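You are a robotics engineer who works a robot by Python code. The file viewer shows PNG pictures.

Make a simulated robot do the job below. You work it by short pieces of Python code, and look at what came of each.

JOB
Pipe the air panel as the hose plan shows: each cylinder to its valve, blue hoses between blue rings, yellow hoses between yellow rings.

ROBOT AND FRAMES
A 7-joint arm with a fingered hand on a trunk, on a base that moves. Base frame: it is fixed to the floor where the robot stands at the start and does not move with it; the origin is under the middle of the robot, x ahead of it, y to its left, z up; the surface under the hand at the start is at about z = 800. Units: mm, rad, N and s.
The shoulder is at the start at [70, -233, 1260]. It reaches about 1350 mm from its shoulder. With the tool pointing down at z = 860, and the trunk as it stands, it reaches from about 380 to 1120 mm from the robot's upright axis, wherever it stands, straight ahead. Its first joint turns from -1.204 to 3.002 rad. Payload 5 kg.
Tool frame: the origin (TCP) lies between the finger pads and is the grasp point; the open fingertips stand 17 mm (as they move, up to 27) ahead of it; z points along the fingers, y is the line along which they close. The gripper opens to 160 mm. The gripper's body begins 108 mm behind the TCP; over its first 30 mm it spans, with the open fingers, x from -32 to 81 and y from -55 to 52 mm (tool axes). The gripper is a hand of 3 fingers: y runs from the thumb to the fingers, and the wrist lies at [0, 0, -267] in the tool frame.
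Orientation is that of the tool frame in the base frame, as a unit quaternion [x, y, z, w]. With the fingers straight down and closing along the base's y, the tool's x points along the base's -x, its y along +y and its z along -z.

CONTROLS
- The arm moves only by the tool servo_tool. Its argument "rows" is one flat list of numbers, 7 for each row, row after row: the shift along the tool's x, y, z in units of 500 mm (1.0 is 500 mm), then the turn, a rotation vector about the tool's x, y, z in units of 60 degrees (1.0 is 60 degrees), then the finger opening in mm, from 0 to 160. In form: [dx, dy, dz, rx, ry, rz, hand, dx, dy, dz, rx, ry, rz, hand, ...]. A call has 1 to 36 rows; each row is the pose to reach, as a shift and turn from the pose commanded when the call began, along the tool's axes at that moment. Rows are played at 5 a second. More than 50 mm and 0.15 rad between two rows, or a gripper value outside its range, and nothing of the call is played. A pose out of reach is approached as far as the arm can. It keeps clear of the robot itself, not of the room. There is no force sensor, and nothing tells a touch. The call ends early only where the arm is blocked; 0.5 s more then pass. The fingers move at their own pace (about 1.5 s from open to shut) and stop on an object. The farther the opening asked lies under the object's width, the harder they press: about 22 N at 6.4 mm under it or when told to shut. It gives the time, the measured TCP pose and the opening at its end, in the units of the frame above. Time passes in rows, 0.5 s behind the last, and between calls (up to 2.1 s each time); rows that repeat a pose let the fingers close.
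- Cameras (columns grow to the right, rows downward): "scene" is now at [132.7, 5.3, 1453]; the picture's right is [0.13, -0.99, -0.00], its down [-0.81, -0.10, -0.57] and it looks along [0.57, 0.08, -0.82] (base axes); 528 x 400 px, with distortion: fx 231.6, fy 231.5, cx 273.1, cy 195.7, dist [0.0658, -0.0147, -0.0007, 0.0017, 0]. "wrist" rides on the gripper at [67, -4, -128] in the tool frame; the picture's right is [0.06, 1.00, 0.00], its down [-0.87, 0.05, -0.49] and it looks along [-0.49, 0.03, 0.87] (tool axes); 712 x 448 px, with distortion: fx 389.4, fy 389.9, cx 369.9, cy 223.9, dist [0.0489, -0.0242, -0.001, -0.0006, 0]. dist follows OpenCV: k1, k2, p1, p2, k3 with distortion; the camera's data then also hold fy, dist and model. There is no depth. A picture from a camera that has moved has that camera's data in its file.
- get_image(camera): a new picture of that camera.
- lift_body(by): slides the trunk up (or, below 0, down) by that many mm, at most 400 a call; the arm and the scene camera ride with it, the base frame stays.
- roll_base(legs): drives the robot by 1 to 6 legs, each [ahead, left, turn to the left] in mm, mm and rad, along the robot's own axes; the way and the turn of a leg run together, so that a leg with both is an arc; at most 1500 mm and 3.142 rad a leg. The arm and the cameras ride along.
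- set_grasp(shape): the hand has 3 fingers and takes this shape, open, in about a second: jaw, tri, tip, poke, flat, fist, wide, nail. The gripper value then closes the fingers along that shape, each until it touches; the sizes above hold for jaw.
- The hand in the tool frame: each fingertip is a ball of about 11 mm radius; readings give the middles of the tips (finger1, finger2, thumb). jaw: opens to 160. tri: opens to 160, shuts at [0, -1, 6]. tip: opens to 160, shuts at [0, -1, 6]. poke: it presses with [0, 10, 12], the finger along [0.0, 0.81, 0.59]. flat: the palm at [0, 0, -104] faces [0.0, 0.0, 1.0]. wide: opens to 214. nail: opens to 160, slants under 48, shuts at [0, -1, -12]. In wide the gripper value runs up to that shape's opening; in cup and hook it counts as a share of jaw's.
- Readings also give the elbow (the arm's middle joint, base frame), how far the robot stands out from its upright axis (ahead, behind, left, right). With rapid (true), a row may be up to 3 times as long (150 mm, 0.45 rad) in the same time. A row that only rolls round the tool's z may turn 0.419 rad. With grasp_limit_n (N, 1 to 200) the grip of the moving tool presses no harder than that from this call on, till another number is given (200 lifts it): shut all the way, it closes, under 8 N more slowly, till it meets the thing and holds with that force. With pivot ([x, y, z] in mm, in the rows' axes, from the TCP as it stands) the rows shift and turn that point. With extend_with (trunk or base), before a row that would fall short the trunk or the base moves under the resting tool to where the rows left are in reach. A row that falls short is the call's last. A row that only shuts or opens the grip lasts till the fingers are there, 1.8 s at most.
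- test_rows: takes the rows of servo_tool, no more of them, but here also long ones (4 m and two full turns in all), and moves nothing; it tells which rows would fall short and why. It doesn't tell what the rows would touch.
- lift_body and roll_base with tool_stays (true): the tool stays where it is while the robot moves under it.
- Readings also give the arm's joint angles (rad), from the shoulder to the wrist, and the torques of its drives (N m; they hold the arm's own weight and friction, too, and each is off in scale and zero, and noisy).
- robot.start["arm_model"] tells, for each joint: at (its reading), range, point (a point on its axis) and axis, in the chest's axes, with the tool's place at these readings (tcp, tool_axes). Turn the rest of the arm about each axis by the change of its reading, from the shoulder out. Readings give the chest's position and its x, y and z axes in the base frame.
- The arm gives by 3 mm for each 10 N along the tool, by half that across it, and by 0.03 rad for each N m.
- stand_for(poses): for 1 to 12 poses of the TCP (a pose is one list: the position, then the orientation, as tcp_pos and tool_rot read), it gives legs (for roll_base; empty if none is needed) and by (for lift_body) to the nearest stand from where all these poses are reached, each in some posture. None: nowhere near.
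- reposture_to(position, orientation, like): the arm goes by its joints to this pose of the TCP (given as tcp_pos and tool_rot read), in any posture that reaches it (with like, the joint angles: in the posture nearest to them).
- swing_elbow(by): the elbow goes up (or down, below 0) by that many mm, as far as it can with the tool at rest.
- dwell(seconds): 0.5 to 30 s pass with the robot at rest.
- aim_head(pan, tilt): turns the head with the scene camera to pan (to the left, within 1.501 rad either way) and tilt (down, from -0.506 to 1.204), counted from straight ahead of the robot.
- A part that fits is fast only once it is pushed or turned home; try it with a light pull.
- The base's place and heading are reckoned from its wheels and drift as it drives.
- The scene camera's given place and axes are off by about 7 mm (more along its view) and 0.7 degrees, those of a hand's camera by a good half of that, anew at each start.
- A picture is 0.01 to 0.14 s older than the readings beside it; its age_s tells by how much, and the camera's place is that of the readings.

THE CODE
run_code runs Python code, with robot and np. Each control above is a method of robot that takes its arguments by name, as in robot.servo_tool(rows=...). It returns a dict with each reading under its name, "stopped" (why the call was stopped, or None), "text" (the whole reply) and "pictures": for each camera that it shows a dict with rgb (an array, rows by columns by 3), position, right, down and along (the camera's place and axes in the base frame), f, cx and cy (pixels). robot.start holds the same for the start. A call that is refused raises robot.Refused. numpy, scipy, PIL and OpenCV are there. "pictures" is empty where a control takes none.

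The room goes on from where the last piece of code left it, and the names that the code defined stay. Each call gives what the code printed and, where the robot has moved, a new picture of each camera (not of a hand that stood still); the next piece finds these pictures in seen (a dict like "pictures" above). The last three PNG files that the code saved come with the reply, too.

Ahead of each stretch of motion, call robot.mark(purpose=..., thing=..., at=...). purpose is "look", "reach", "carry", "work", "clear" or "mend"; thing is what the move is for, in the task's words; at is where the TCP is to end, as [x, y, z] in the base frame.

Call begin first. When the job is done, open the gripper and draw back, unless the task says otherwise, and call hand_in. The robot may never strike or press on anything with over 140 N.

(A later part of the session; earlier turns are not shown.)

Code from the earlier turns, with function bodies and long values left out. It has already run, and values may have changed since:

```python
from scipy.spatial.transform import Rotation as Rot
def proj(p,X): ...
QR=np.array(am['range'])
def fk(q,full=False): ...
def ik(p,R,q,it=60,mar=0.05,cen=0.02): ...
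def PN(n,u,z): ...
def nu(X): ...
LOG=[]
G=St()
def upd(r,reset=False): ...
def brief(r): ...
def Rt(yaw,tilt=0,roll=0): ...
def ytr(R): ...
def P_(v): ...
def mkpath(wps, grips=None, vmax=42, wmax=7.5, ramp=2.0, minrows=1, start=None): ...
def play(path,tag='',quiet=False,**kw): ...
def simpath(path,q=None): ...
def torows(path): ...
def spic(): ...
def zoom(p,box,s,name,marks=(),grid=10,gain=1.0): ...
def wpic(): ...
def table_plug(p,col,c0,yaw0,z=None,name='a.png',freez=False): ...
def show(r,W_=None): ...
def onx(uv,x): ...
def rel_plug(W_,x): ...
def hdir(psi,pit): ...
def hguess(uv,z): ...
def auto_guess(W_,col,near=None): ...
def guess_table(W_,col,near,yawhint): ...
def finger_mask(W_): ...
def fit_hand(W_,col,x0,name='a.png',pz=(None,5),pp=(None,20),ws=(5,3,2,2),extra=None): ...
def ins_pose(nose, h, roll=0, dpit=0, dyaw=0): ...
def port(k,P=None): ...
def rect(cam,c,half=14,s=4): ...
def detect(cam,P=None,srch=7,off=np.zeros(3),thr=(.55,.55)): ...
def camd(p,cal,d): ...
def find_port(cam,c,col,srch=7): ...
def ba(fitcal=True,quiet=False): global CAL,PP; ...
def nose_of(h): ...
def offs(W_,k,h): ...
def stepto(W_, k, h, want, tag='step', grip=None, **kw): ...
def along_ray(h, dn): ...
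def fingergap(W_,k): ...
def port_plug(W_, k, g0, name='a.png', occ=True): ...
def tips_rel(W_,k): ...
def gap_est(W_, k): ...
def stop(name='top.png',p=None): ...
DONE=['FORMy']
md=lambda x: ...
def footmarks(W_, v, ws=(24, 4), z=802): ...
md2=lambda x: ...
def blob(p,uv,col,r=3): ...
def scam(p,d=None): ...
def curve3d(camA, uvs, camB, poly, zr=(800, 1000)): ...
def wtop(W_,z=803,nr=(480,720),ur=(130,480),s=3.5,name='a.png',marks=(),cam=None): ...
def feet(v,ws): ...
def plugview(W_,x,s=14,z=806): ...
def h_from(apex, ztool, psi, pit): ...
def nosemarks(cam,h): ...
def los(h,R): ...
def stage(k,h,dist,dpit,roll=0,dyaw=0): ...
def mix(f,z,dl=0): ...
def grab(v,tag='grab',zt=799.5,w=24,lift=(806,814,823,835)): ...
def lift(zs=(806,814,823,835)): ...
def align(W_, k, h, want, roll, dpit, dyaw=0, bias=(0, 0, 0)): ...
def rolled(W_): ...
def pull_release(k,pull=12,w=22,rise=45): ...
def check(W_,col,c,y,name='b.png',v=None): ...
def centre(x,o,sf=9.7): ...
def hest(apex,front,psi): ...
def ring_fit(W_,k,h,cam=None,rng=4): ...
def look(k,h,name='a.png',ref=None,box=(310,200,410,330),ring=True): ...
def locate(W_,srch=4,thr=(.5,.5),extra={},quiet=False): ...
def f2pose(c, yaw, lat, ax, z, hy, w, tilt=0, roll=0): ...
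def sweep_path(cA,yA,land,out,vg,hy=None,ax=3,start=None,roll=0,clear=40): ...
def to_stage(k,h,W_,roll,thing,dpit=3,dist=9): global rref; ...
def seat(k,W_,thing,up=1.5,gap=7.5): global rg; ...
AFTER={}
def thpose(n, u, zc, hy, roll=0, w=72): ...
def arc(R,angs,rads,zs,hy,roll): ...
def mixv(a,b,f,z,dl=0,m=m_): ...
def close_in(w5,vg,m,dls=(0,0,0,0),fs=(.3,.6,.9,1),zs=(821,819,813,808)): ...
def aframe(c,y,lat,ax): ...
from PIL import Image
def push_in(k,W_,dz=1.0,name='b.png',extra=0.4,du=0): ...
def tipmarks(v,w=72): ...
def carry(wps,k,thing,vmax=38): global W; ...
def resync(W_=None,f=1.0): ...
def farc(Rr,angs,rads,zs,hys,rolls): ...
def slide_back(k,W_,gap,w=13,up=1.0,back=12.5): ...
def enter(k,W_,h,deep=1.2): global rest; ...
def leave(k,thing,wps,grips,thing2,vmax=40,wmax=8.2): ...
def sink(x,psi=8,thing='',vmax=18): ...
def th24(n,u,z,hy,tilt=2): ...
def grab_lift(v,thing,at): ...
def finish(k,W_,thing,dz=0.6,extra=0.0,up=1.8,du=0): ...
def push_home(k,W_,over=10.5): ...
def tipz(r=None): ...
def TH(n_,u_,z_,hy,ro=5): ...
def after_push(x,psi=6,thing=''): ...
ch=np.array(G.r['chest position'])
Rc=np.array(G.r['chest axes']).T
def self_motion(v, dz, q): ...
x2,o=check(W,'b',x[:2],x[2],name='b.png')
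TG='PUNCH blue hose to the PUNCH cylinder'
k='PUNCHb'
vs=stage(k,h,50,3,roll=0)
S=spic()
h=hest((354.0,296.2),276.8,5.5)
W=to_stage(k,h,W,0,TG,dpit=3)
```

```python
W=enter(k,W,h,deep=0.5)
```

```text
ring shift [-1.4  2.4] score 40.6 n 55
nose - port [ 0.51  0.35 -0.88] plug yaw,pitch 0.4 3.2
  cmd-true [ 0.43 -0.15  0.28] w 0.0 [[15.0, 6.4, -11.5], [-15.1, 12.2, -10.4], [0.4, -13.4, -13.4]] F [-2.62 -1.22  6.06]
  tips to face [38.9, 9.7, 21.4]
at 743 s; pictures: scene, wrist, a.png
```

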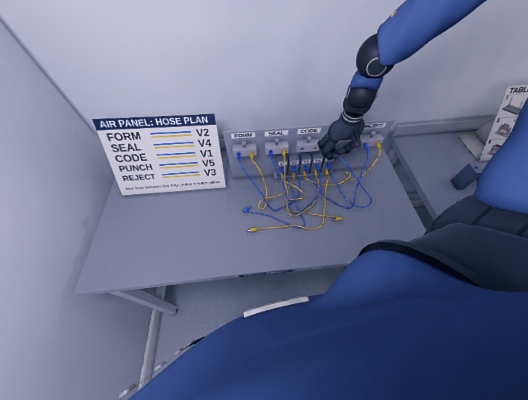

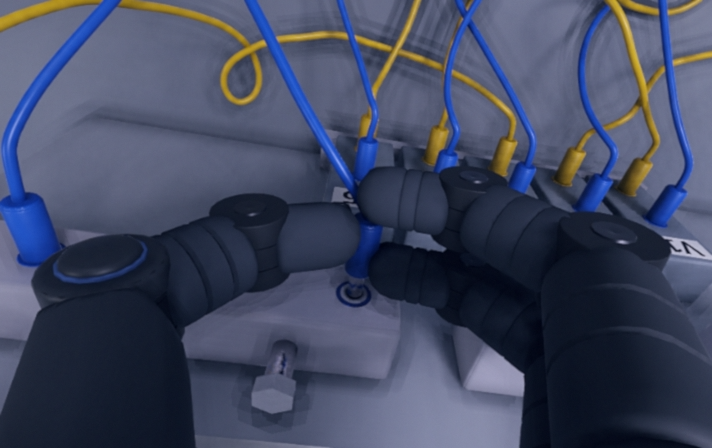

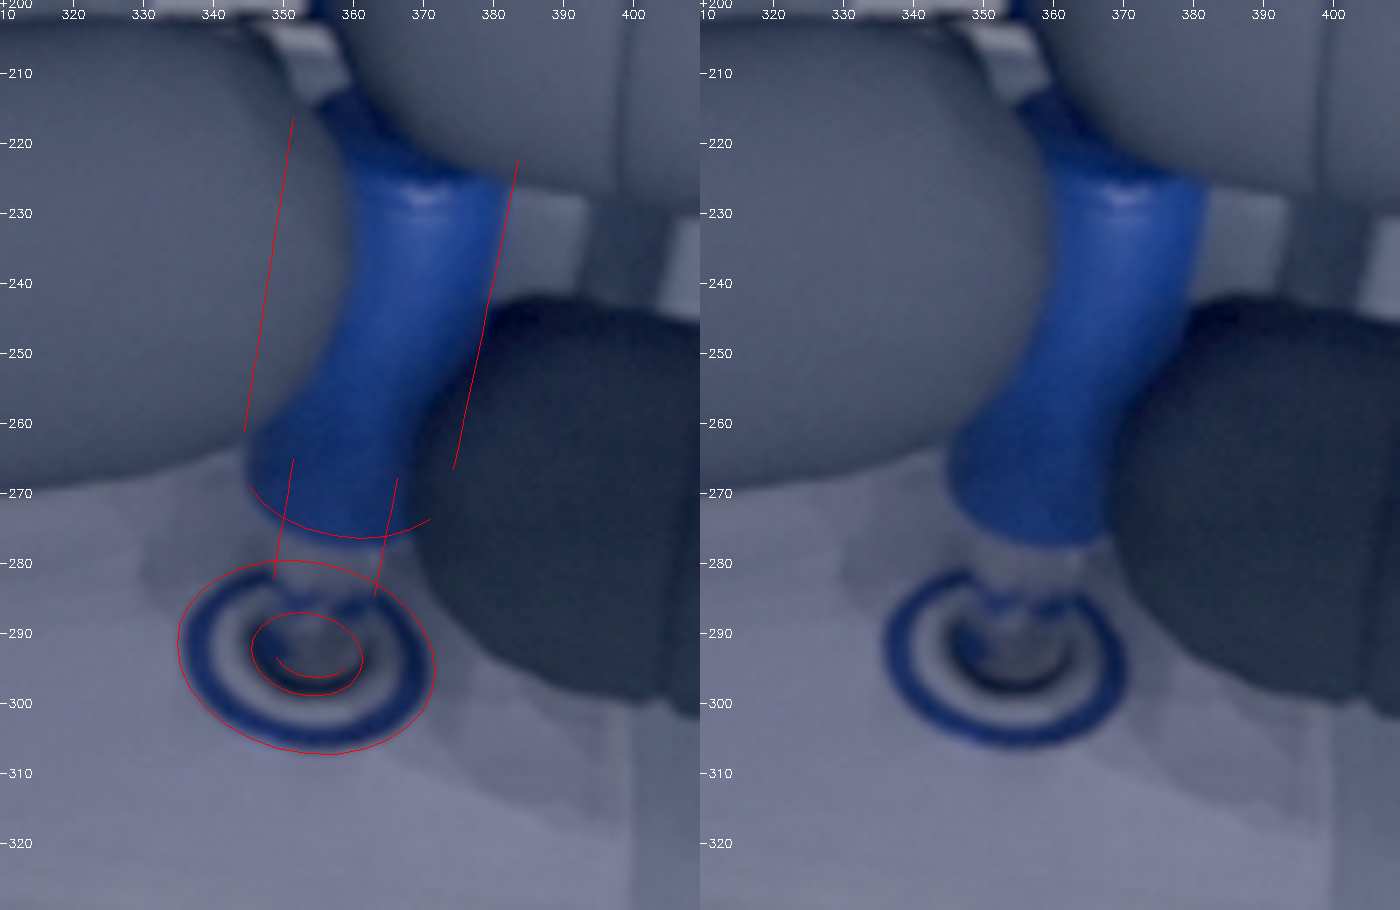

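```python
W=finish(k,W,TG,dz=1.2,extra=-0.5,du=-0.3)
```

```text
tips rel port [[-49.0, 4.5, 0.7], [-19.8, 13.8, 3.2], [-32.5, -13.5, 4.6]]
push in 10.6
  ring shift [2. 0.] score 31.6 n 18
nose - port [10.44  0.68 -0.22] plug yaw,pitch 0.5 3.1
  cmd-true [ 1.15 -0.73  0.78] w 0.0 [[15.0, 6.4, -11.5], [-15.1, 12.2, -10.4], [0.4, -13.4, -13.4]] F [-11.16  -2.14   5.22]
gap -1.0
  tips rel port [[-39.0, 4.8, 1.4], [-9.9, 14.1, 3.8], [-22.6, -13.1, 5.3]]
  tips rel port [[-39.0, 4.8, 1.4], [-9.9, 14.1, 3.8], [-22.6, -13.1, 5.3]]
hole px [356.5 274.3] sleeve front 273
  tips rel port [[-39.0, 4.8, 1.4], [-9.9, 14.1, 3.8], [-22.6, -13.1, 5.3]]
slide -22.1 -0.8 -3.9 yaw 0.0 spring 0.7
locate ['PUNCHy'] [ 1.6   0.48  0.66  0.01 -0.36  0.26] rms 0.54
locate ['PUNCHy'] [ 1.6   0.48  0.66  0.01 -0.36  0.26] rms 0.54
nose - port [-12.2   -0.88  -2.6 ] plug yaw,pitch 0.4 3.2
  cmd-true [ 1.67 -0.06 -0.69] w 13.4 [[14.9, 17.2, -12.2], [-15.1, 17.4, -11.8], [0.3, -19.3, -13.1]] F [-2.08  0.64  4.78]
PUNCHb gap [ 3.55  1.05 -2.12  0.36 -2.75] rms 1.83 n 36
  tips rel port [[-62.9, 14.0, -0.5], [-33.3, 17.7, 2.7], [-44.4, -20.5, 2.7]]
  tips rel port [[-62.9, 14.0, -0.5], [-33.3, 17.7, 2.7], [-44.4, -20.5, 2.7]]
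push 20.5
nose - port [ 0.9   0.48 -4.13] plug yaw,pitch 0.5 3.2
  cmd-true [ 9.07 -1.36  1.12] w 0.0 [[14.7, 3.0, -11.3], [-15.5, 12.5, -12.3], [0.4, -6.3, -14.2]] F [-23.57   1.35   2.03]
-0.7
  tips rel port [[-47.9, 1.2, -2.6], [-19.4, 14.2, 1.8], [-33.0, -6.3, 2.1]]
at 749 s; pictures: scene, wrist, c.png, b.png, a.png
```

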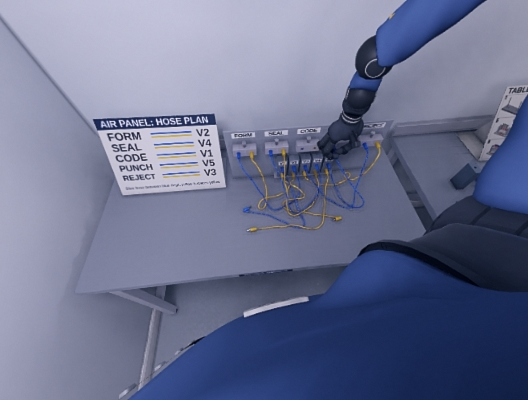

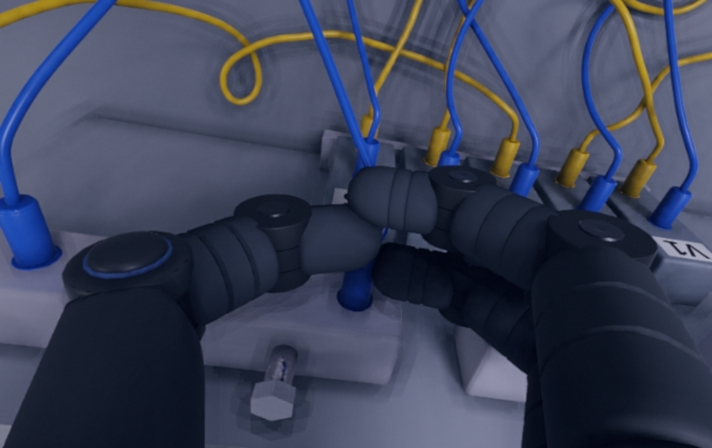

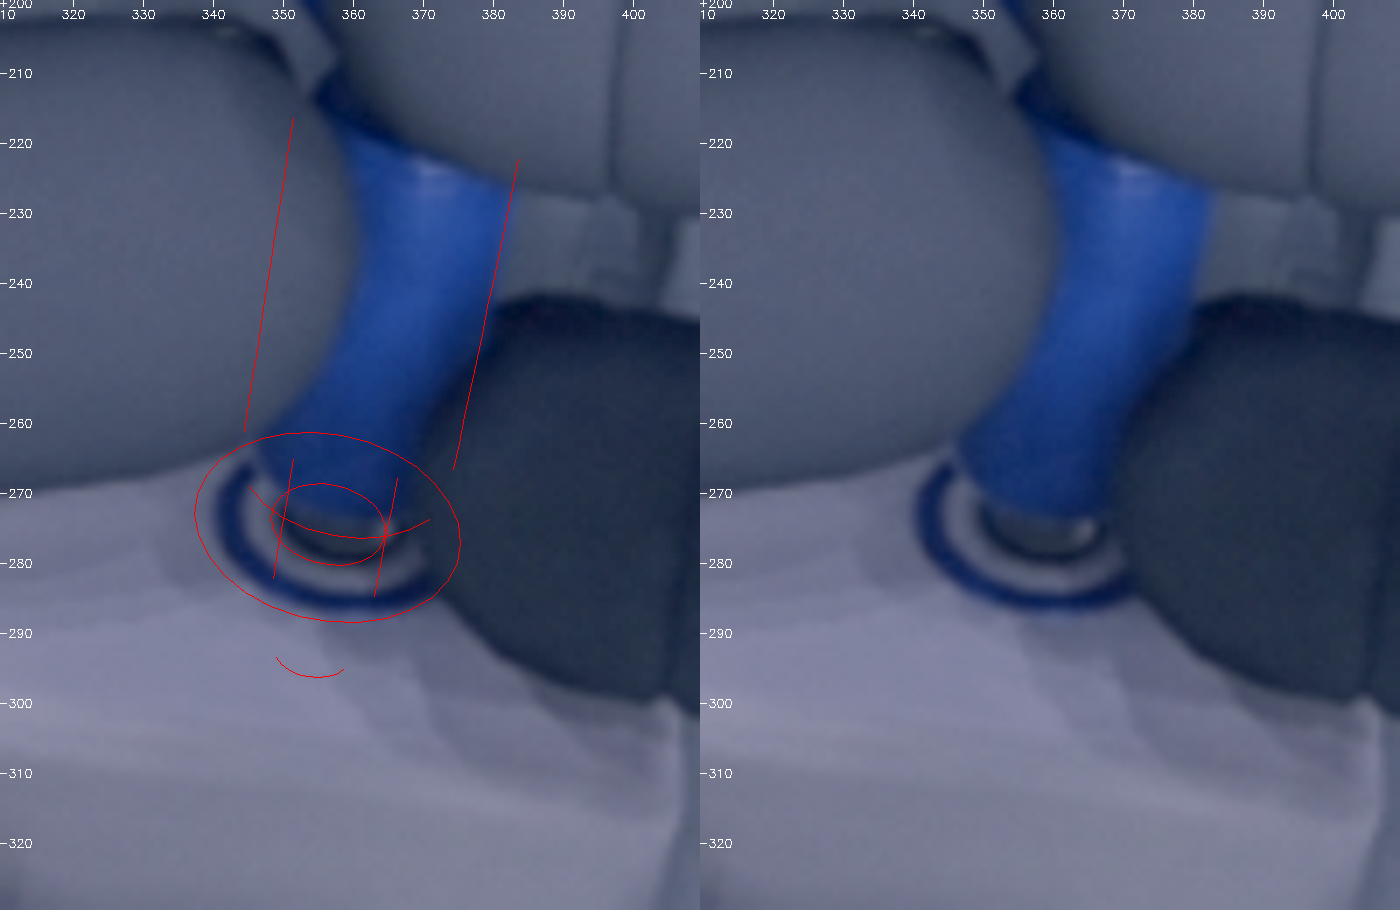

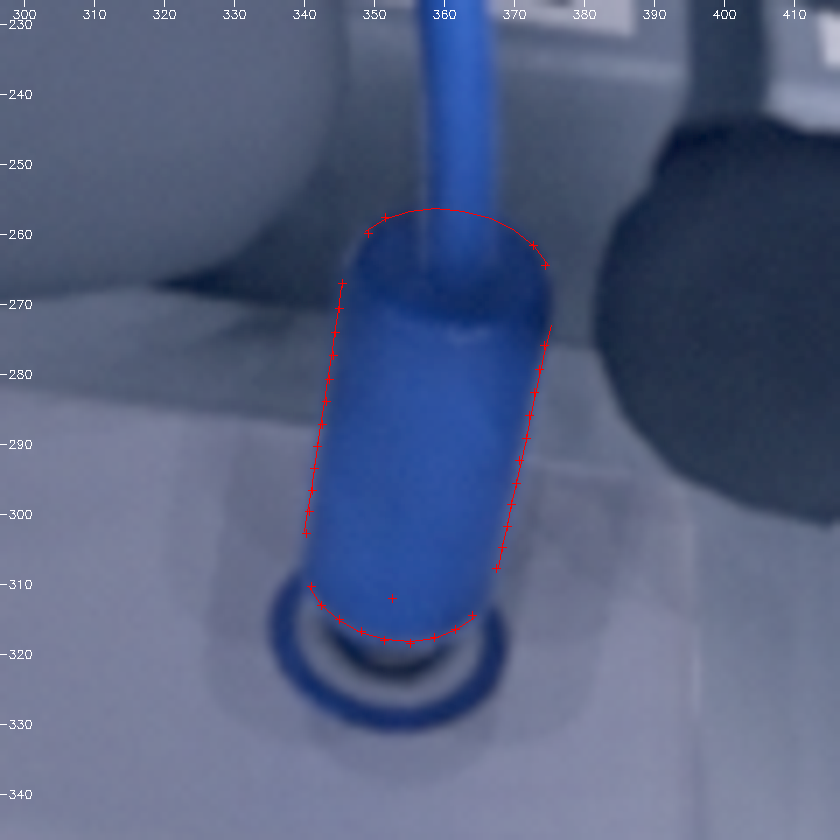

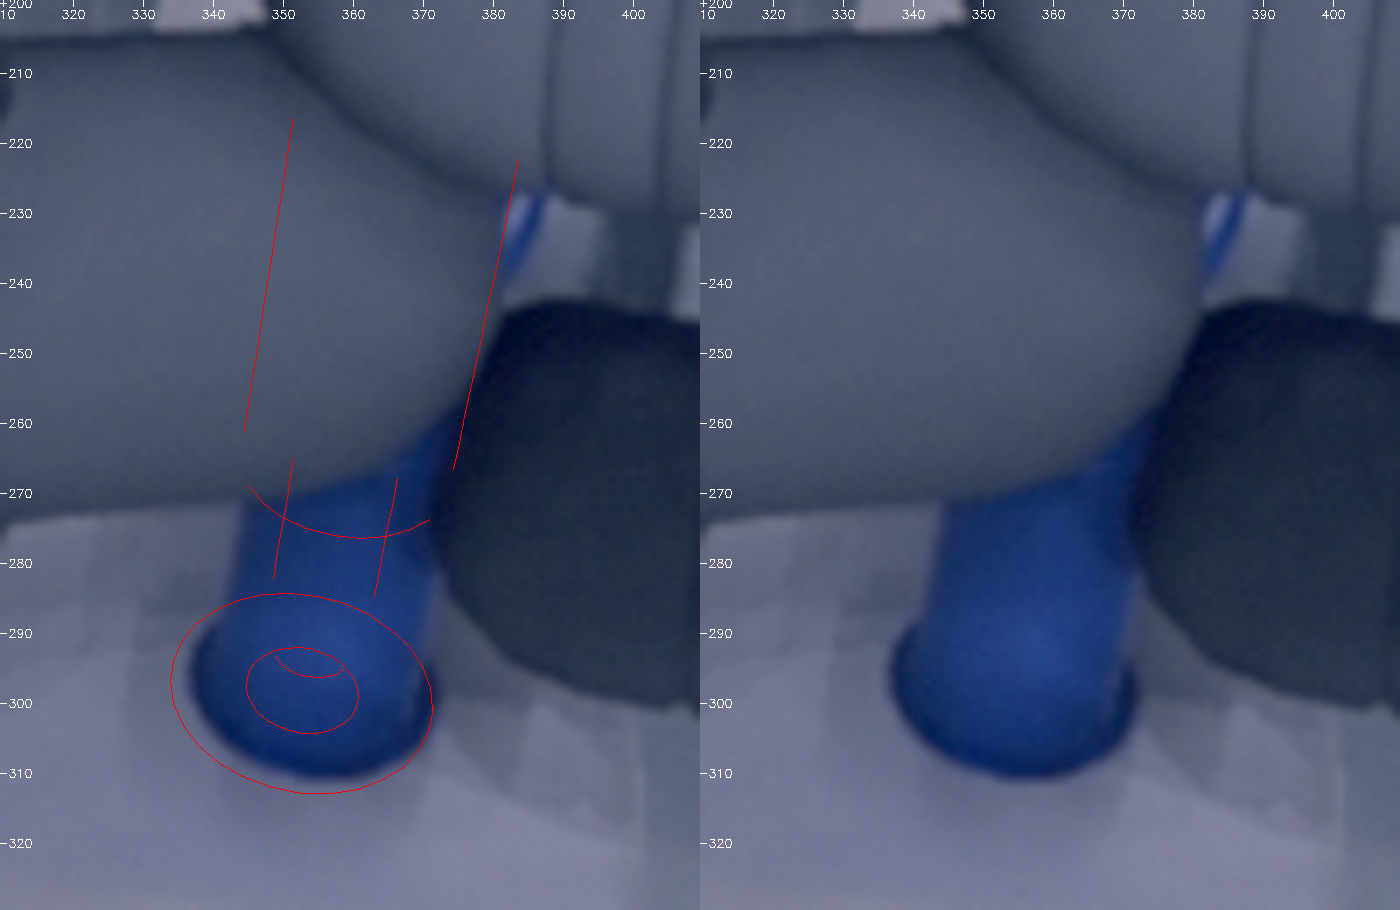

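```python
DONE.append('PUNCHb')
S=spic();wtop(S,804,(300,780),(-230,560),1.5,'top.png',cam=scam(S))
for wps in ([[570,160,1020,20,3,0],[485,320,950,65,0,0],[477,428,865,100,0,0],[477,432,800,102,2,0]],
            [[540,120,1010,20,3,0],[450,200,930,55,0,0],[455,340,885,85,0,0],[477,428,865,100,0,0],[477,432,800,102,2,0]]):
    p1=pull_release('PUNCHb');p2=mkpath(wps,[30]*len(wps),start=p1[-1][:6],vmax=40,wmax=8.2);simpath(np.vstack([p1,p2]))
    t=robot.test_rows(rows=torows(np.vstack([p1,p2])));print(t['text'][:500],[k_ for k_ in t])
```

```text
fail at [483.97 329.22 944.87  67.82   0.     0.    30.  ] [-1.06  2.5   0.48  2.41 -0.7  -0.21  0.58] 17.4 0.05
would fall short: row 18, 19, 20, 21, 22, 23, 24 (row 18: joint 1, 2 at its end (1 is at the shoulder); short by 10.0 mm and 0.052 rad; another posture of the arm reaches the last pose; with extend_with the robot looks for a place from which the rows are in reach)
fingertips at the last pose, as now bent (base frame): [[585.0, 235.0, 808.0], [579.0, 266.0, 809.0], [596.0, 249.0, 811.0]] ['stopped', 'text', 'would fall short', 'fingertips at the last pose, as now bent (base frame)', 'pictures']
  fail at [451.6  271.53 903.19  71.95   0.     0.    30.  ] [-1.12  2.38  0.38  2.45 -0.67 -0.34  0.38] 18.9 0.05
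would fall short: row 19, 20, 21, 22, 23, 24, 25 (row 19: joint 1, 2 at its end (1 is at the shoulder); short by 25.0 mm and 0.087 rad; another posture of the arm reaches the last pose; with extend_with the robot looks for a place from which the rows are in reach)
fingertips at the last pose, as now bent (base frame): [[585.0, 235.0, 808.0], [579.0, 266.0, 809.0], [596.0, 249.0, 811.0]] ['stopped', 'text', 'would fall short', 'fingertips at the last pose, as now bent (base frame)', 'pictures']
at 749 s; pictures: scene, wrist, top.png
```

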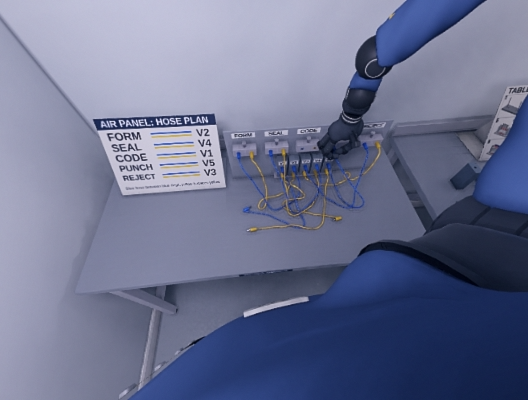

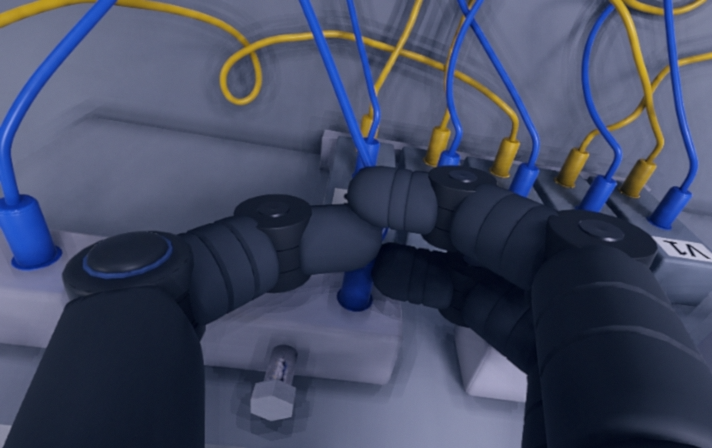

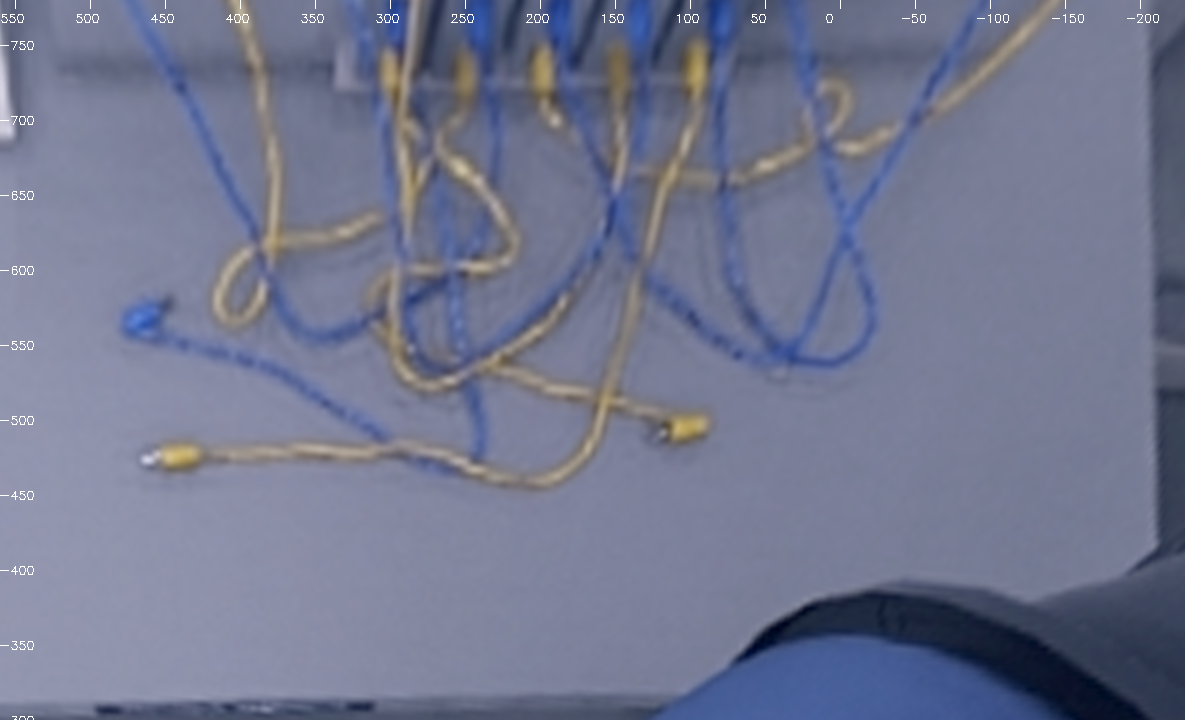

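```python
def swing_trace(v,q,dz=0,sgn=1,N=160):
    c=ch+[0,0,dz];pt=Rc.T@(P_(v)-c);Rt_=Rc.T@Rt(*v[3:6])
    q,e1,e2=ik(pt,Rt_,q,60,mar=.03,cen=0)
    if e1>2: return None
    out=[q.copy()];prev=None
    for i in range(N):
        pp,RR,ps,axs=fk(q,True);J=np.vstack([np.cross(axs,pp-ps).T/300,axs.T]);nv=np.linalg.svd(J)[2][-1]
        if prev is None: nv*=-np.sign(nv[2])*sgn
        elif nv@prev<0: nv=-nv
        prev=nv;q=q+nv*.04
        for j in range(3):
            pp,RR,ps,axs=fk(q,True);J=np.vstack([np.cross(axs,pp-ps).T/300,axs.T]);q=q+np.linalg.pinv(J)@np.r_[(pt-pp)/300,Rot.from_matrix(Rt_@RR.T).as_rotvec()]
        if ((q<QR[:,0]+.02)|(q>QR[:,1]-.02)).any():break
        out.append(q.copy())
    return np.array(out)
q_=np.array(G.r['joint angles']);ch=np.array(G.r['chest position']);Rc=np.array(G.r['chest axes']).T
elb=lambda q,dz=0:nu(Rc@fk(q,True)[2][3]+ch+[0,0,dz])
for dz in (0,100):
  for v in ([640,114,1030,6,5,0],[590,114,1030,15,3,0],[560,120,1020,20,3,0],[520,150,1000,30,0,0],[480,120,950,40,0,0],[450,80,900,60,0,0]):
    for sg in (1,-1):
        o_=swing_trace(np.array(v,float),q_,dz,sg)
        if o_ is None: print(dz,v,'no');continue
        print(dz,v[:3],sg,'start',o_[0].round(2)[:3],'end',o_[-1].round(2),'elbow',elb(o_[-1],dz).round(0),'minz',round(min(elb(q,dz)[2] for q in o_)))
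```

```text
0 [640, 114, 1030] 1 start [-0.6   2.31 -0.02] end [-0.63  2.53 -0.19  2.23 -0.33  0.03  1.22] elbow [ 488.  -13. 1779.] minz 1723
0 [640, 114, 1030] -1 start [-0.6   2.31 -0.02] end [-1.12  1.8   0.94  2.2  -1.32 -0.11  1.05] elbow [ 421. -260. 1480.] minz 1480
0 [590, 114, 1030] 1 start [-0.56  2.31 -0.07] end [-0.6   2.53 -0.22  2.32 -0.32  0.01  1.07] elbow [ 479.  -17. 1787.] minz 1730
0 [590, 114, 1030] -1 start [-0.56  2.31 -0.07] end [-1.12  1.76  0.95  2.29 -1.36 -0.1   0.95] elbow [ 402. -273. 1470.] minz 1470
0 [560, 120, 1020] 1 start [-0.57  2.3  -0.08] end [-0.62  2.53 -0.23  2.37 -0.3  -0.06  0.99] elbow [ 484.  -15. 1782.] minz 1726
0 [560, 120, 1020] -1 start [-0.57  2.3  -0.08] end [-1.12  1.74  0.93  2.35 -1.34 -0.13  0.9 ] elbow [ 397. -277. 1465.] minz 1465
0 [520, 150, 1000] 1 start [-0.68  2.37 -0.01] end [-0.7   2.53 -0.12  2.42 -0.37 -0.1   0.9 ] elbow [ 511.   -5. 1757.] minz 1719
0 [520, 150, 1000] -1 start [-0.68  2.37 -0.01] end [-1.12  1.84  0.83  2.41 -1.28 -0.14  0.86] elbow [ 436. -248. 1485.] minz 1485
0 [480, 120, 950] 1 start [-0.77  2.3  -0.08] end [-0.82  2.53 -0.23  2.44 -0.23 -0.25  0.65] elbow [ 544.    6. 1718.] minz 1674
0 [480, 120, 950] -1 start [-0.77  2.3  -0.08] end [-1.12  1.77  0.68  2.43 -1.2  -0.27  0.61] elbow [ 407. -270. 1464.] minz 1464
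0 [450, 80, 900] 1 start [-0.84  2.21 -0.16] end [-0.95  2.53 -0.34  2.42 -0.05 -0.35  0.19] elbow [ 577.   15. 1666.] minz 1626
0 [450, 80, 900] -1 start [-0.84  2.21 -0.16] end [-1.12  1.67  0.54  2.41 -1.13 -0.38  0.11] elbow [ 359. -299. 1435.] minz 1435
100 [640, 114, 1030] 1 start [-0.85  2.29  0.04] end [-0.86  2.53 -0.16  2.16 -0.22 -0.09  1.22] elbow [ 558.   14. 1801.] minz 1751
100 [640, 114, 1030] -1 start [-0.85  2.29  0.04] end [-1.12  1.9   0.64  2.14 -1.03 -0.21  1.02] elbow [ 457. -231. 1593.] minz 1593
100 [590, 114, 1030] 1 start [-0.82  2.29 -0.  ] end [-0.85  2.53 -0.19  2.24 -0.21 -0.13  1.06] elbow [ 555.   12. 1805.] minz 1755
100 [590, 114, 1030] -1 start [-0.82  2.29 -0.  ] end [-1.11  1.86  0.64  2.22 -1.07 -0.22  0.9 ] elbow [ 439. -246. 1584.] minz 1584
100 [560, 120, 1020] 1 start [-0.85  2.28 -0.01] end [-0.88  2.53 -0.19  2.29 -0.19 -0.19  0.98] elbow [ 562.   14. 1795.] minz 1747
100 [560, 120, 1020] -1 start [-0.85  2.28 -0.01] end [-1.11  1.85  0.6   2.27 -1.04 -0.27  0.84] elbow [ 438. -247. 1582.] minz 1582
100 [520, 150, 1000] 1 start [-0.96  2.36  0.05] end [-0.96  2.54 -0.09  2.33 -0.26 -0.24  0.89] elbow [ 582.   28. 1765.] minz 1731
100 [520, 150, 1000] -1 start [-0.96  2.36  0.05] end [-1.13  2.    0.49  2.32 -0.94 -0.28  0.79] elbow [ 492. -196. 1609.] minz 1609
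100 [480, 120, 950] 1 start [-1.06  2.3   0.02] end [-1.09  2.53 -0.15  2.32 -0.14 -0.35  0.64] elbow [ 605.   28. 1712.] minz 1681
100 [480, 120, 950] -1 start [-1.06  2.3   0.02] end [-1.12  2.05  0.27  2.32 -0.72 -0.39  0.54] elbow [ 503. -184. 1613.] minz 1613
100 [450, 80, 900, 60, 0, 0] no
100 [450, 80, 900, 60, 0, 0] no
at 749 s; pictures: none, as the robot has not moved
```

```python
for dz in (0,100):
  for v in ([500,-20,980,30,0,0],[450,0,950,40,0,0],[440,-50,950,40,0,0],[470,-90,980,40,0,0],[400,20,920,50,0,0]):
    for sg in (-1,):
        o_=swing_trace(np.array(v,float),q_,dz,sg)
        if o_ is None: print(dz,v,'no');continue
        print(dz,v[:3],sg,'start',o_[0].round(2)[:3],'end',o_[-1].round(2),'elbow',elb(o_[-1],dz).round(0),'minz',round(min(elb(q,dz)[2] for q in o_)))
# joint interpolation
def qof(v,q,dz=0):
    c=ch+[0,0,dz];return ik(Rc.T@(P_(v)-c),Rc.T@Rt(*v[3:6]),q,80,mar=.05,cen=.004)
for dz in (0,100):
    qa=qof(np.array([560,120,1030,20,3,0.]),q_,dz);qb=qof(np.array([470,420,940,98,0,0.]),np.array([1.6,1.0,-2.1,2.3,-1.0,-.5,-.2]),dz);print(qa,qb)
    for f_ in np.linspace(0,1,9):
        q=qa[0]+(qb[0]-qa[0])*f_;p_,R_=fk(q);print('  ',nu(Rc@p_+ch+[0,0,dz]).round(0),ytr(Rc@R_).round(0),elb(q,dz).round(0))
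```

```text
0 [500, -20, 980] -1 start [-0.35  2.18 -0.51] end [ 1.82  1.74 -2.04  2.32 -1.44 -0.17  0.39] elbow [ 233. -345. 1399.] minz 1399
0 [450, 0, 950] -1 start [-0.45  2.17 -0.51] end [ 2.01  1.79 -2.29  2.4  -1.44 -0.27  0.26] elbow [ 213. -347. 1369.] minz 1369
0 [440, -50, 950] -1 start [-0.34  2.17 -0.7 ] end [-0.79  2.54 -0.75  2.38  0.2  -0.18  0.26] elbow [ 530.  -12. 1726.] minz 1700
0 [470, -90, 980] -1 start [-0.22  2.2  -0.77] end [-0.69  2.54 -0.82  2.31  0.17 -0.04  0.23] elbow [ 499.  -22. 1760.] minz 1728
0 [400, 20, 920, 50, 0, 0] no
100 [500, -20, 980] -1 start [-0.67  2.1  -0.37] end [ 2.1   1.71 -2.54  2.21 -1.25 -0.32  0.3 ] elbow [ 252. -339. 1475.] minz 1475
100 [450, 0, 950] -1 start [-0.79  2.08 -0.33] end [ 1.93  1.68 -2.53  2.28 -1.12 -0.41  0.16] elbow [ 257. -338. 1487.] minz 1487
100 [440, -50, 950] -1 start [-0.65  2.04 -0.52] end [-1.12  2.54 -0.63  2.27  0.35 -0.29  0.31] elbow [ 606.   18. 1700.] minz 1700
100 [470, -90, 980] -1 start [-0.5   2.08 -0.63] end [-1.03  2.53 -0.72  2.22  0.35 -0.17  0.29] elbow [ 586.    7. 1739.] minz 1739
100 [400, 20, 920] -1 start [-0.96  2.05 -0.25] end [ 1.76  1.63 -2.53  2.33 -0.96 -0.51  0.  ] elbow [ 279. -332. 1498.] minz 1498
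(array([-0.54,  2.12,  0.06,  2.37, -0.83, -0.06,  0.95]), np.float64(1.2710574864626038e-13), np.float64(4.006769647267719e-16)) (array([ 1.64,  0.64, -2.04,  2.34, -1.22, -0.24,  0.26]), np.float64(2.799213746640164e-13), np.float64(1.857853450383298e-16))
   [ 560.  120. 1030.] [20.  3.  0.] [ 430. -190. 1667.]
   [ 541.   73. 1013.] [15.  4.  4.] [ 354. -269. 1609.]
   [511.  88. 973.] [14.  4. 10.] [ 313. -314. 1516.]
   [485. 157. 934.] [19.  5. 18.] [ 316. -319. 1413.]
   [463. 253. 912.] [30.  7. 23.] [ 363. -286. 1326.]
   [440. 347. 909.] [47. 11. 25.] [ 440. -221. 1278.]
   [422. 413. 915.] [65. 13. 20.] [ 528. -134. 1283.]
   [426. 437. 923.] [82. 10. 11.] [ 604.  -36. 1344.]
   [470. 420. 940.] [98.  0.  0.] [ 646.   63. 1450.]
(array([-0.83,  2.13,  0.12,  2.29, -0.69, -0.21,  0.9 ]), np.float64(2.3437142008433856e-13), np.float64(5.169742162154923e-16)) (array([ 1.43,  0.65, -2.02,  2.21, -1.2 , -0.4 ,  0.14]), np.float64(1.797546735911271e-13), np.float64(5.360737029371372e-16))
   [ 560.  120. 1030.] [20.  3.  0.] [ 490. -166. 1708.]
   [ 546.   37. 1028.] [14.  4. -0.] [ 400. -251. 1683.]
   [508.  24. 992.] [11.  3.  4.] [ 335. -305. 1610.]
   [472.  78. 945.] [14.  2. 10.] [ 312. -321. 1510.]
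   [444. 177. 910.] [24.  2. 17.] [ 336. -296. 1412.]
   [424. 287. 898.] [39.  5. 20.] [ 400. -237. 1342.]
   [412. 374. 904.] [59.  9. 19.] [ 488. -150. 1322.]
   [421. 420. 917.] [79.  8. 11.] [ 575.  -48. 1359.]
   [470. 420. 940.] [98. -0.  0.] [ 639.   57. 1450.]
at 749 s; pictures: none, as the robot has not moved
```

```python
qb=qof(np.array([474,425,920,100,0,0.]),np.array([1.6,1.0,-2.1,2.3,-1.0,-.5,-.2]),0)[0];print(qb)
st_=[474,425,920,100,0,0]
seq=[[477,432,800,102,2,0],[477,432,835,102,2,0],[470,330,900,80,0,0],[510,180,985,40,2,4],[580,80,1025,12,5,10],[685,68,980,6,6,14]]
q1_=simpath(mkpath(seq,[0]*6,start=st_),qb)
seq2=[[660,68,1025,6,6,14],[540,90,980,-20,0,0],[480,110,870,-90,0,0],[490,80,800,-100,0,0],[490,80,835,-100,0,0],[520,120,950,-50,0,0],[590,175,1025,0,5,0],[685,186,980,6,6,0]]
q2_=simpath(mkpath(seq2,[0]*8,start=seq[-1]),q1_)
seq3=[[660,186,1025,6,6,0],[560,300,1010,30,0,0],[540,480,870,70,0,0],[570,490,800,80,0,0],[570,490,835,80,0,0],[510,400,950,50,0,0],[580,260,1025,10,5,-10],[685,234,980,6,6,-14]]
q3_=simpath(mkpath(seq3,[0]*8,start=seq2[-1]),q2_)
```

```text
[ 1.6   0.63 -2.04  2.31 -1.21 -0.27  0.2 ]
  ok [ 1.54  1.51 -1.77  2.   -1.12  0.02  0.71] elbow [ 350.35 -303.56 1420.84]
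  ok [ 1.62  1.2  -1.86  2.09 -1.31 -0.19  1.1 ] elbow [ 493.1  -202.6  1433.22]
  ok [ 1.82  0.88 -2.16  2.08 -1.37 -0.2   1.38] elbow [ 590.07  -66.9  1505.3 ]
at 749 s; pictures: none, as the robot has not moved
```

```python
p1=pull_release('PUNCHb');p2=mkpath([[560,118,1030,20,3,0]],[26],start=p1[-1][:6],vmax=38);p2[:,6]=np.linspace(23,26,len(p2))
robot.mark(purpose='clear',thing=TG,at=list(P_(p2[-1])))
play(p1,'release',True);Wr=wpic();locate(Wr,quiet=True);AFTER['PUNCHb']=Wr
q=proj(Wr['cam'],PN(*port('PUNCHb')));z_=zoom(Wr,(int(q[0])-40,int(q[1])-60,int(q[0])+40,int(q[1])+29),5,None,gain=1.7)
Image.fromarray(np.hstack([Wr['rgb'][:z_.shape[0]],z_])).save('a.png');print('gap after',gap_est(Wr,'PUNCHb'))
vt=np.array([474,425,925,100,0,0.])
robot.mark(purpose='reach',thing='loose plug of the PUNCH yellow hose',at=list(P_(vt)))
play(p2,'back',True)
try:
    r=robot.reposture_to(position=[float(a) for a in P_(vt)],orientation=[float(a) for a in Rot.from_matrix(Rt(*vt[3:])).as_quat()],like=[float(a) for a in qb])
    upd(r);LOG.append(('reposture',r));print(r['text'][:700])
    if np.linalg.norm(G.p-P_(vt))<12: G.cp=P_(vt);G.cR=Rt(*vt[3:]);G.ytr=vt[3:].copy()
    brief(r)
    W=wpic();wtop(W,806,(400,620),(340,560),5,'b.png')
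except robot.Refused as e: print('refused',e)
```

```text
gap after -0.8
t: 764.2
tcp_pos: [587.1, 245.4, 925.0]
tool_rot: [-0.649, 0.761, 0.001, -0.001]
gripper_width: 25.1
shape: nail
fingertips: [[14.5, 23.3, -12.4], [-15.2, 24.7, -11.1], [-0.2, -24.8, -12.6]]
joint angles: [1.604, 0.618, -2.073, 2.307, -1.183, -0.298, 0.211]
joint torques: [38.62, 0.71, 14.29, -0.1, 0.26, 0.47, -0.4]
elbow: [639.5, -140.4, 1448.7]
trunk travel left (down, up): [-820.0, 120.0]
robot x, y, heading: [94.8, 394.3, -0.001]
stands out: [641.0, 280.0, 280.0, 631.0]
chest position: [100.3, 387.3, 1452.4]
chest axes: [[1.0, -0.0024, -0.0041], [0.0024, 1.0, 0.0036], [0.0041, -0.0036, 1.0]]
head pan, tilt: [-0.419, 0.979]
t 764.2 nuz [473.74 424.83 925.  ] ytr [100.12  -0.01   0.16] w 25.1 tips [[14.5, 23.3, -12.4], [-15.2, 24.7, -11.1], [-0.2, -24.8, -12.6]] stopped None
   q [1.604, 0.618, -2.073, 2.307, -1.183, -0.298, 0.211] tau [38.62, 0.71, 14.29, -0.1, 0.26, 0.47, -0.4] elbow [ 650.1    77.72 1448.7 ] trunk [-820.0, 120.0]
at 764 s; pictures: scene, wrist, a.png, b.png
```

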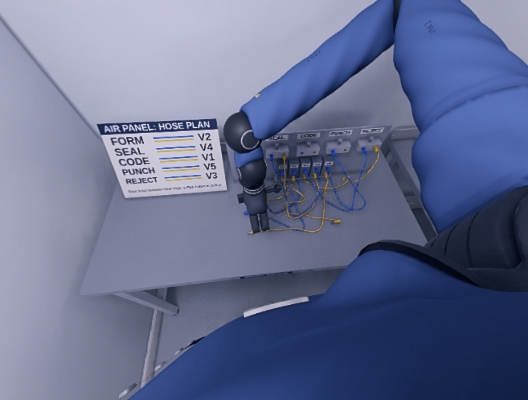

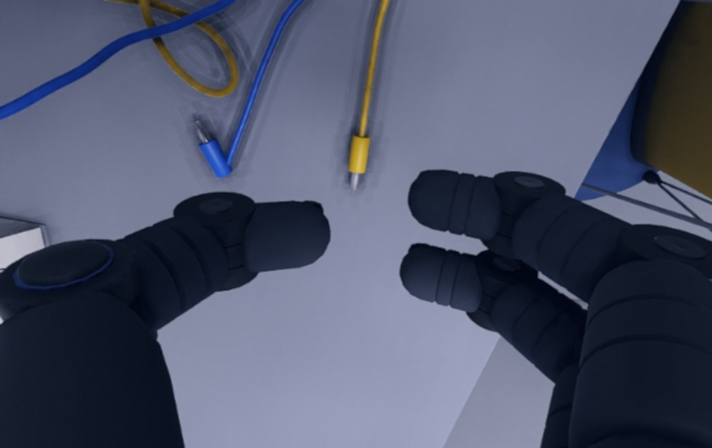

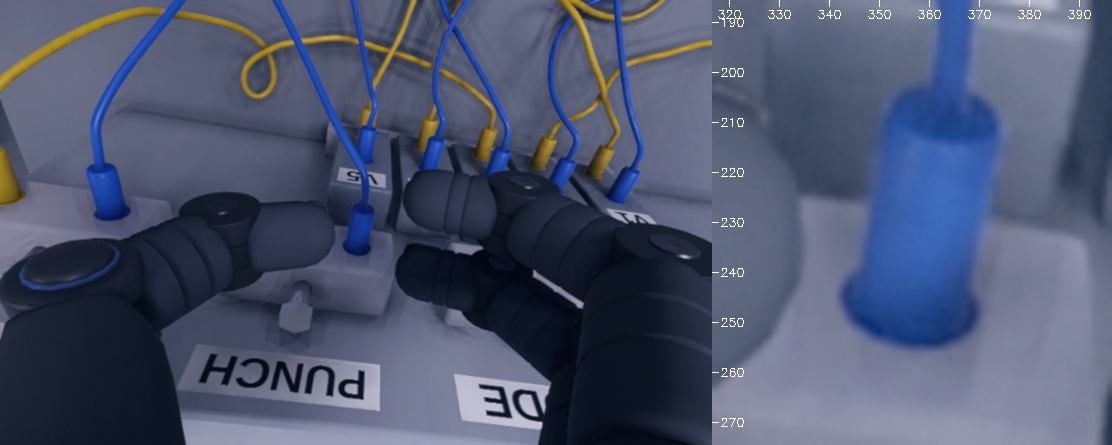

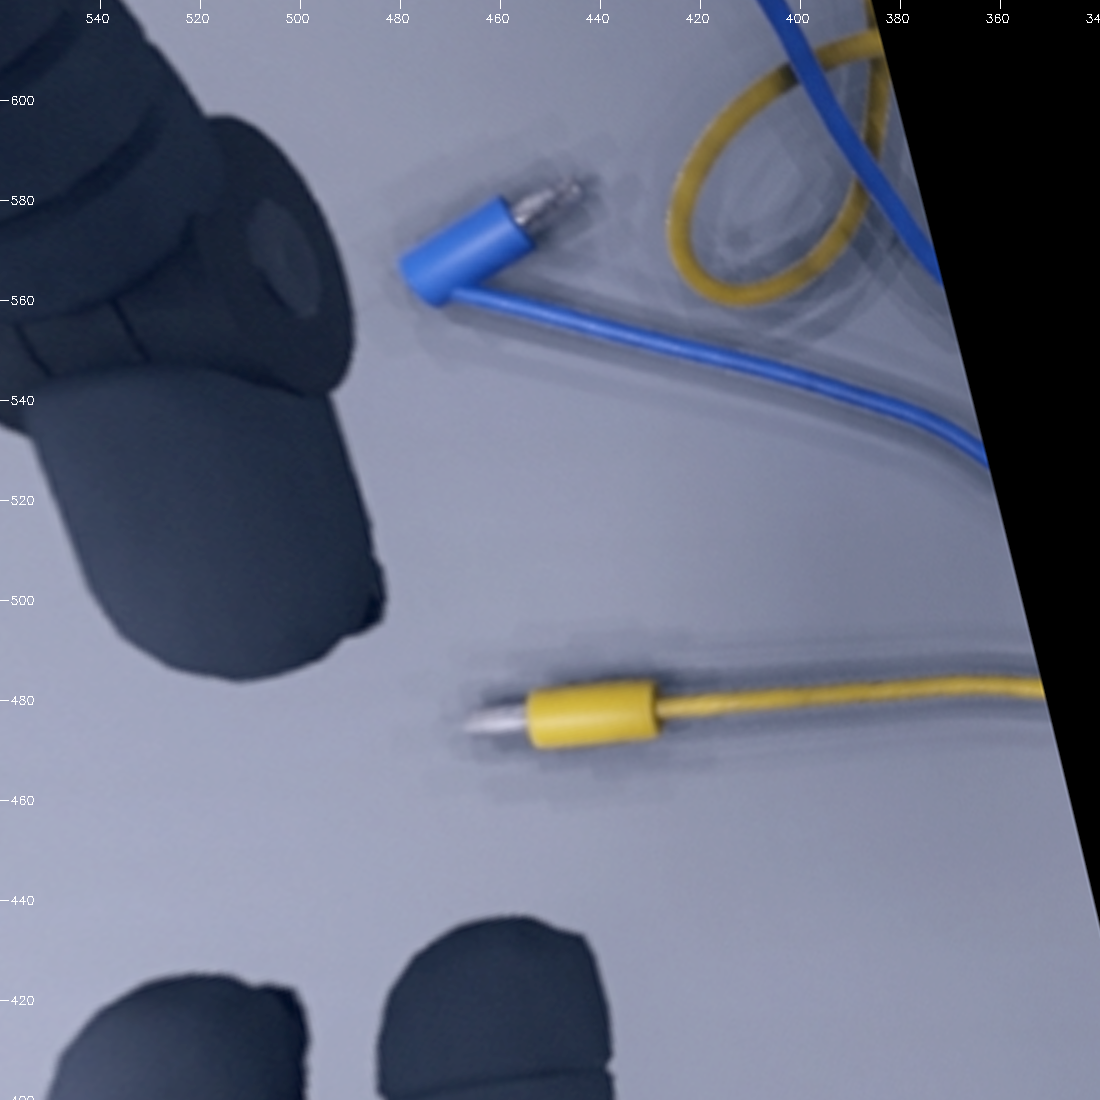

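```python
x=table_plug(W,'y',(477,441),94,name=None)
sink(x,6,'loose plug of the PUNCH yellow hose',vmax=26)
W=wpic();x2,o=check(W,'y',x[:2],x[2],name='b.png')
```

```text
plug [477.34 440.87  95.38 805.91   0.02] rms 0.59 n 37
plug [477.53 441.57  94.97 805.34  -1.03] rms 0.73 n 37
s,lat,z of f1,f2,thumb [[40.1, 19.9, 18.0], [10.6, 23.3, 18.5], [21.0, -26.1, 20.3]] hand [480.2 431.1 806.3 101.3   1.8  -0.4]
at 766 s; pictures: scene, wrist, b.png
```

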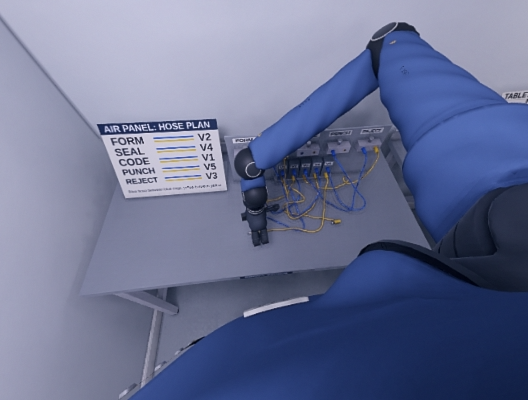

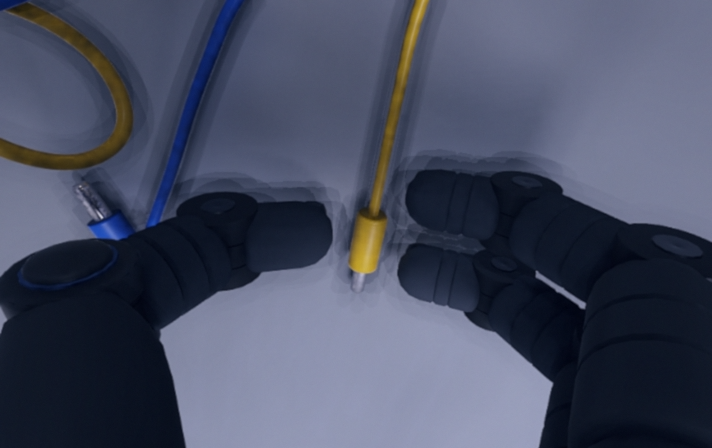

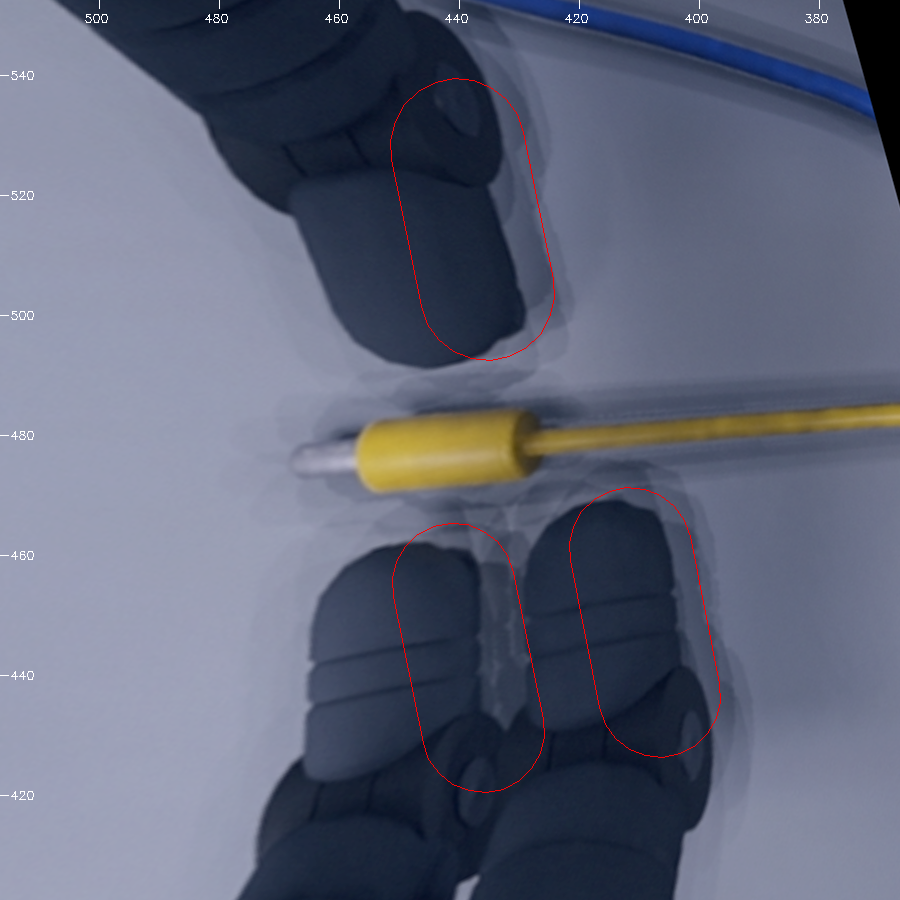

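```python
TG='PUNCH yellow hose to the PUNCH cylinder'
W=grab_lift(centre(x2,o,10.3),TG,PN(*port('PUNCHy')))
```

```text
dz 0.5
closed 1.9 [[15.4, 5.6, -11.5], [-15.0, 12.2, -12.0], [-0.3, -16.3, -13.2]] [478.31 432.98 799.9 ]
0.2 [[14.6, 6.3, -10.9], [-14.4, 10.6, -10.1], [-0.4, -15.6, -12.9]]
at 769 s; pictures: scene, wrist, a.png
```

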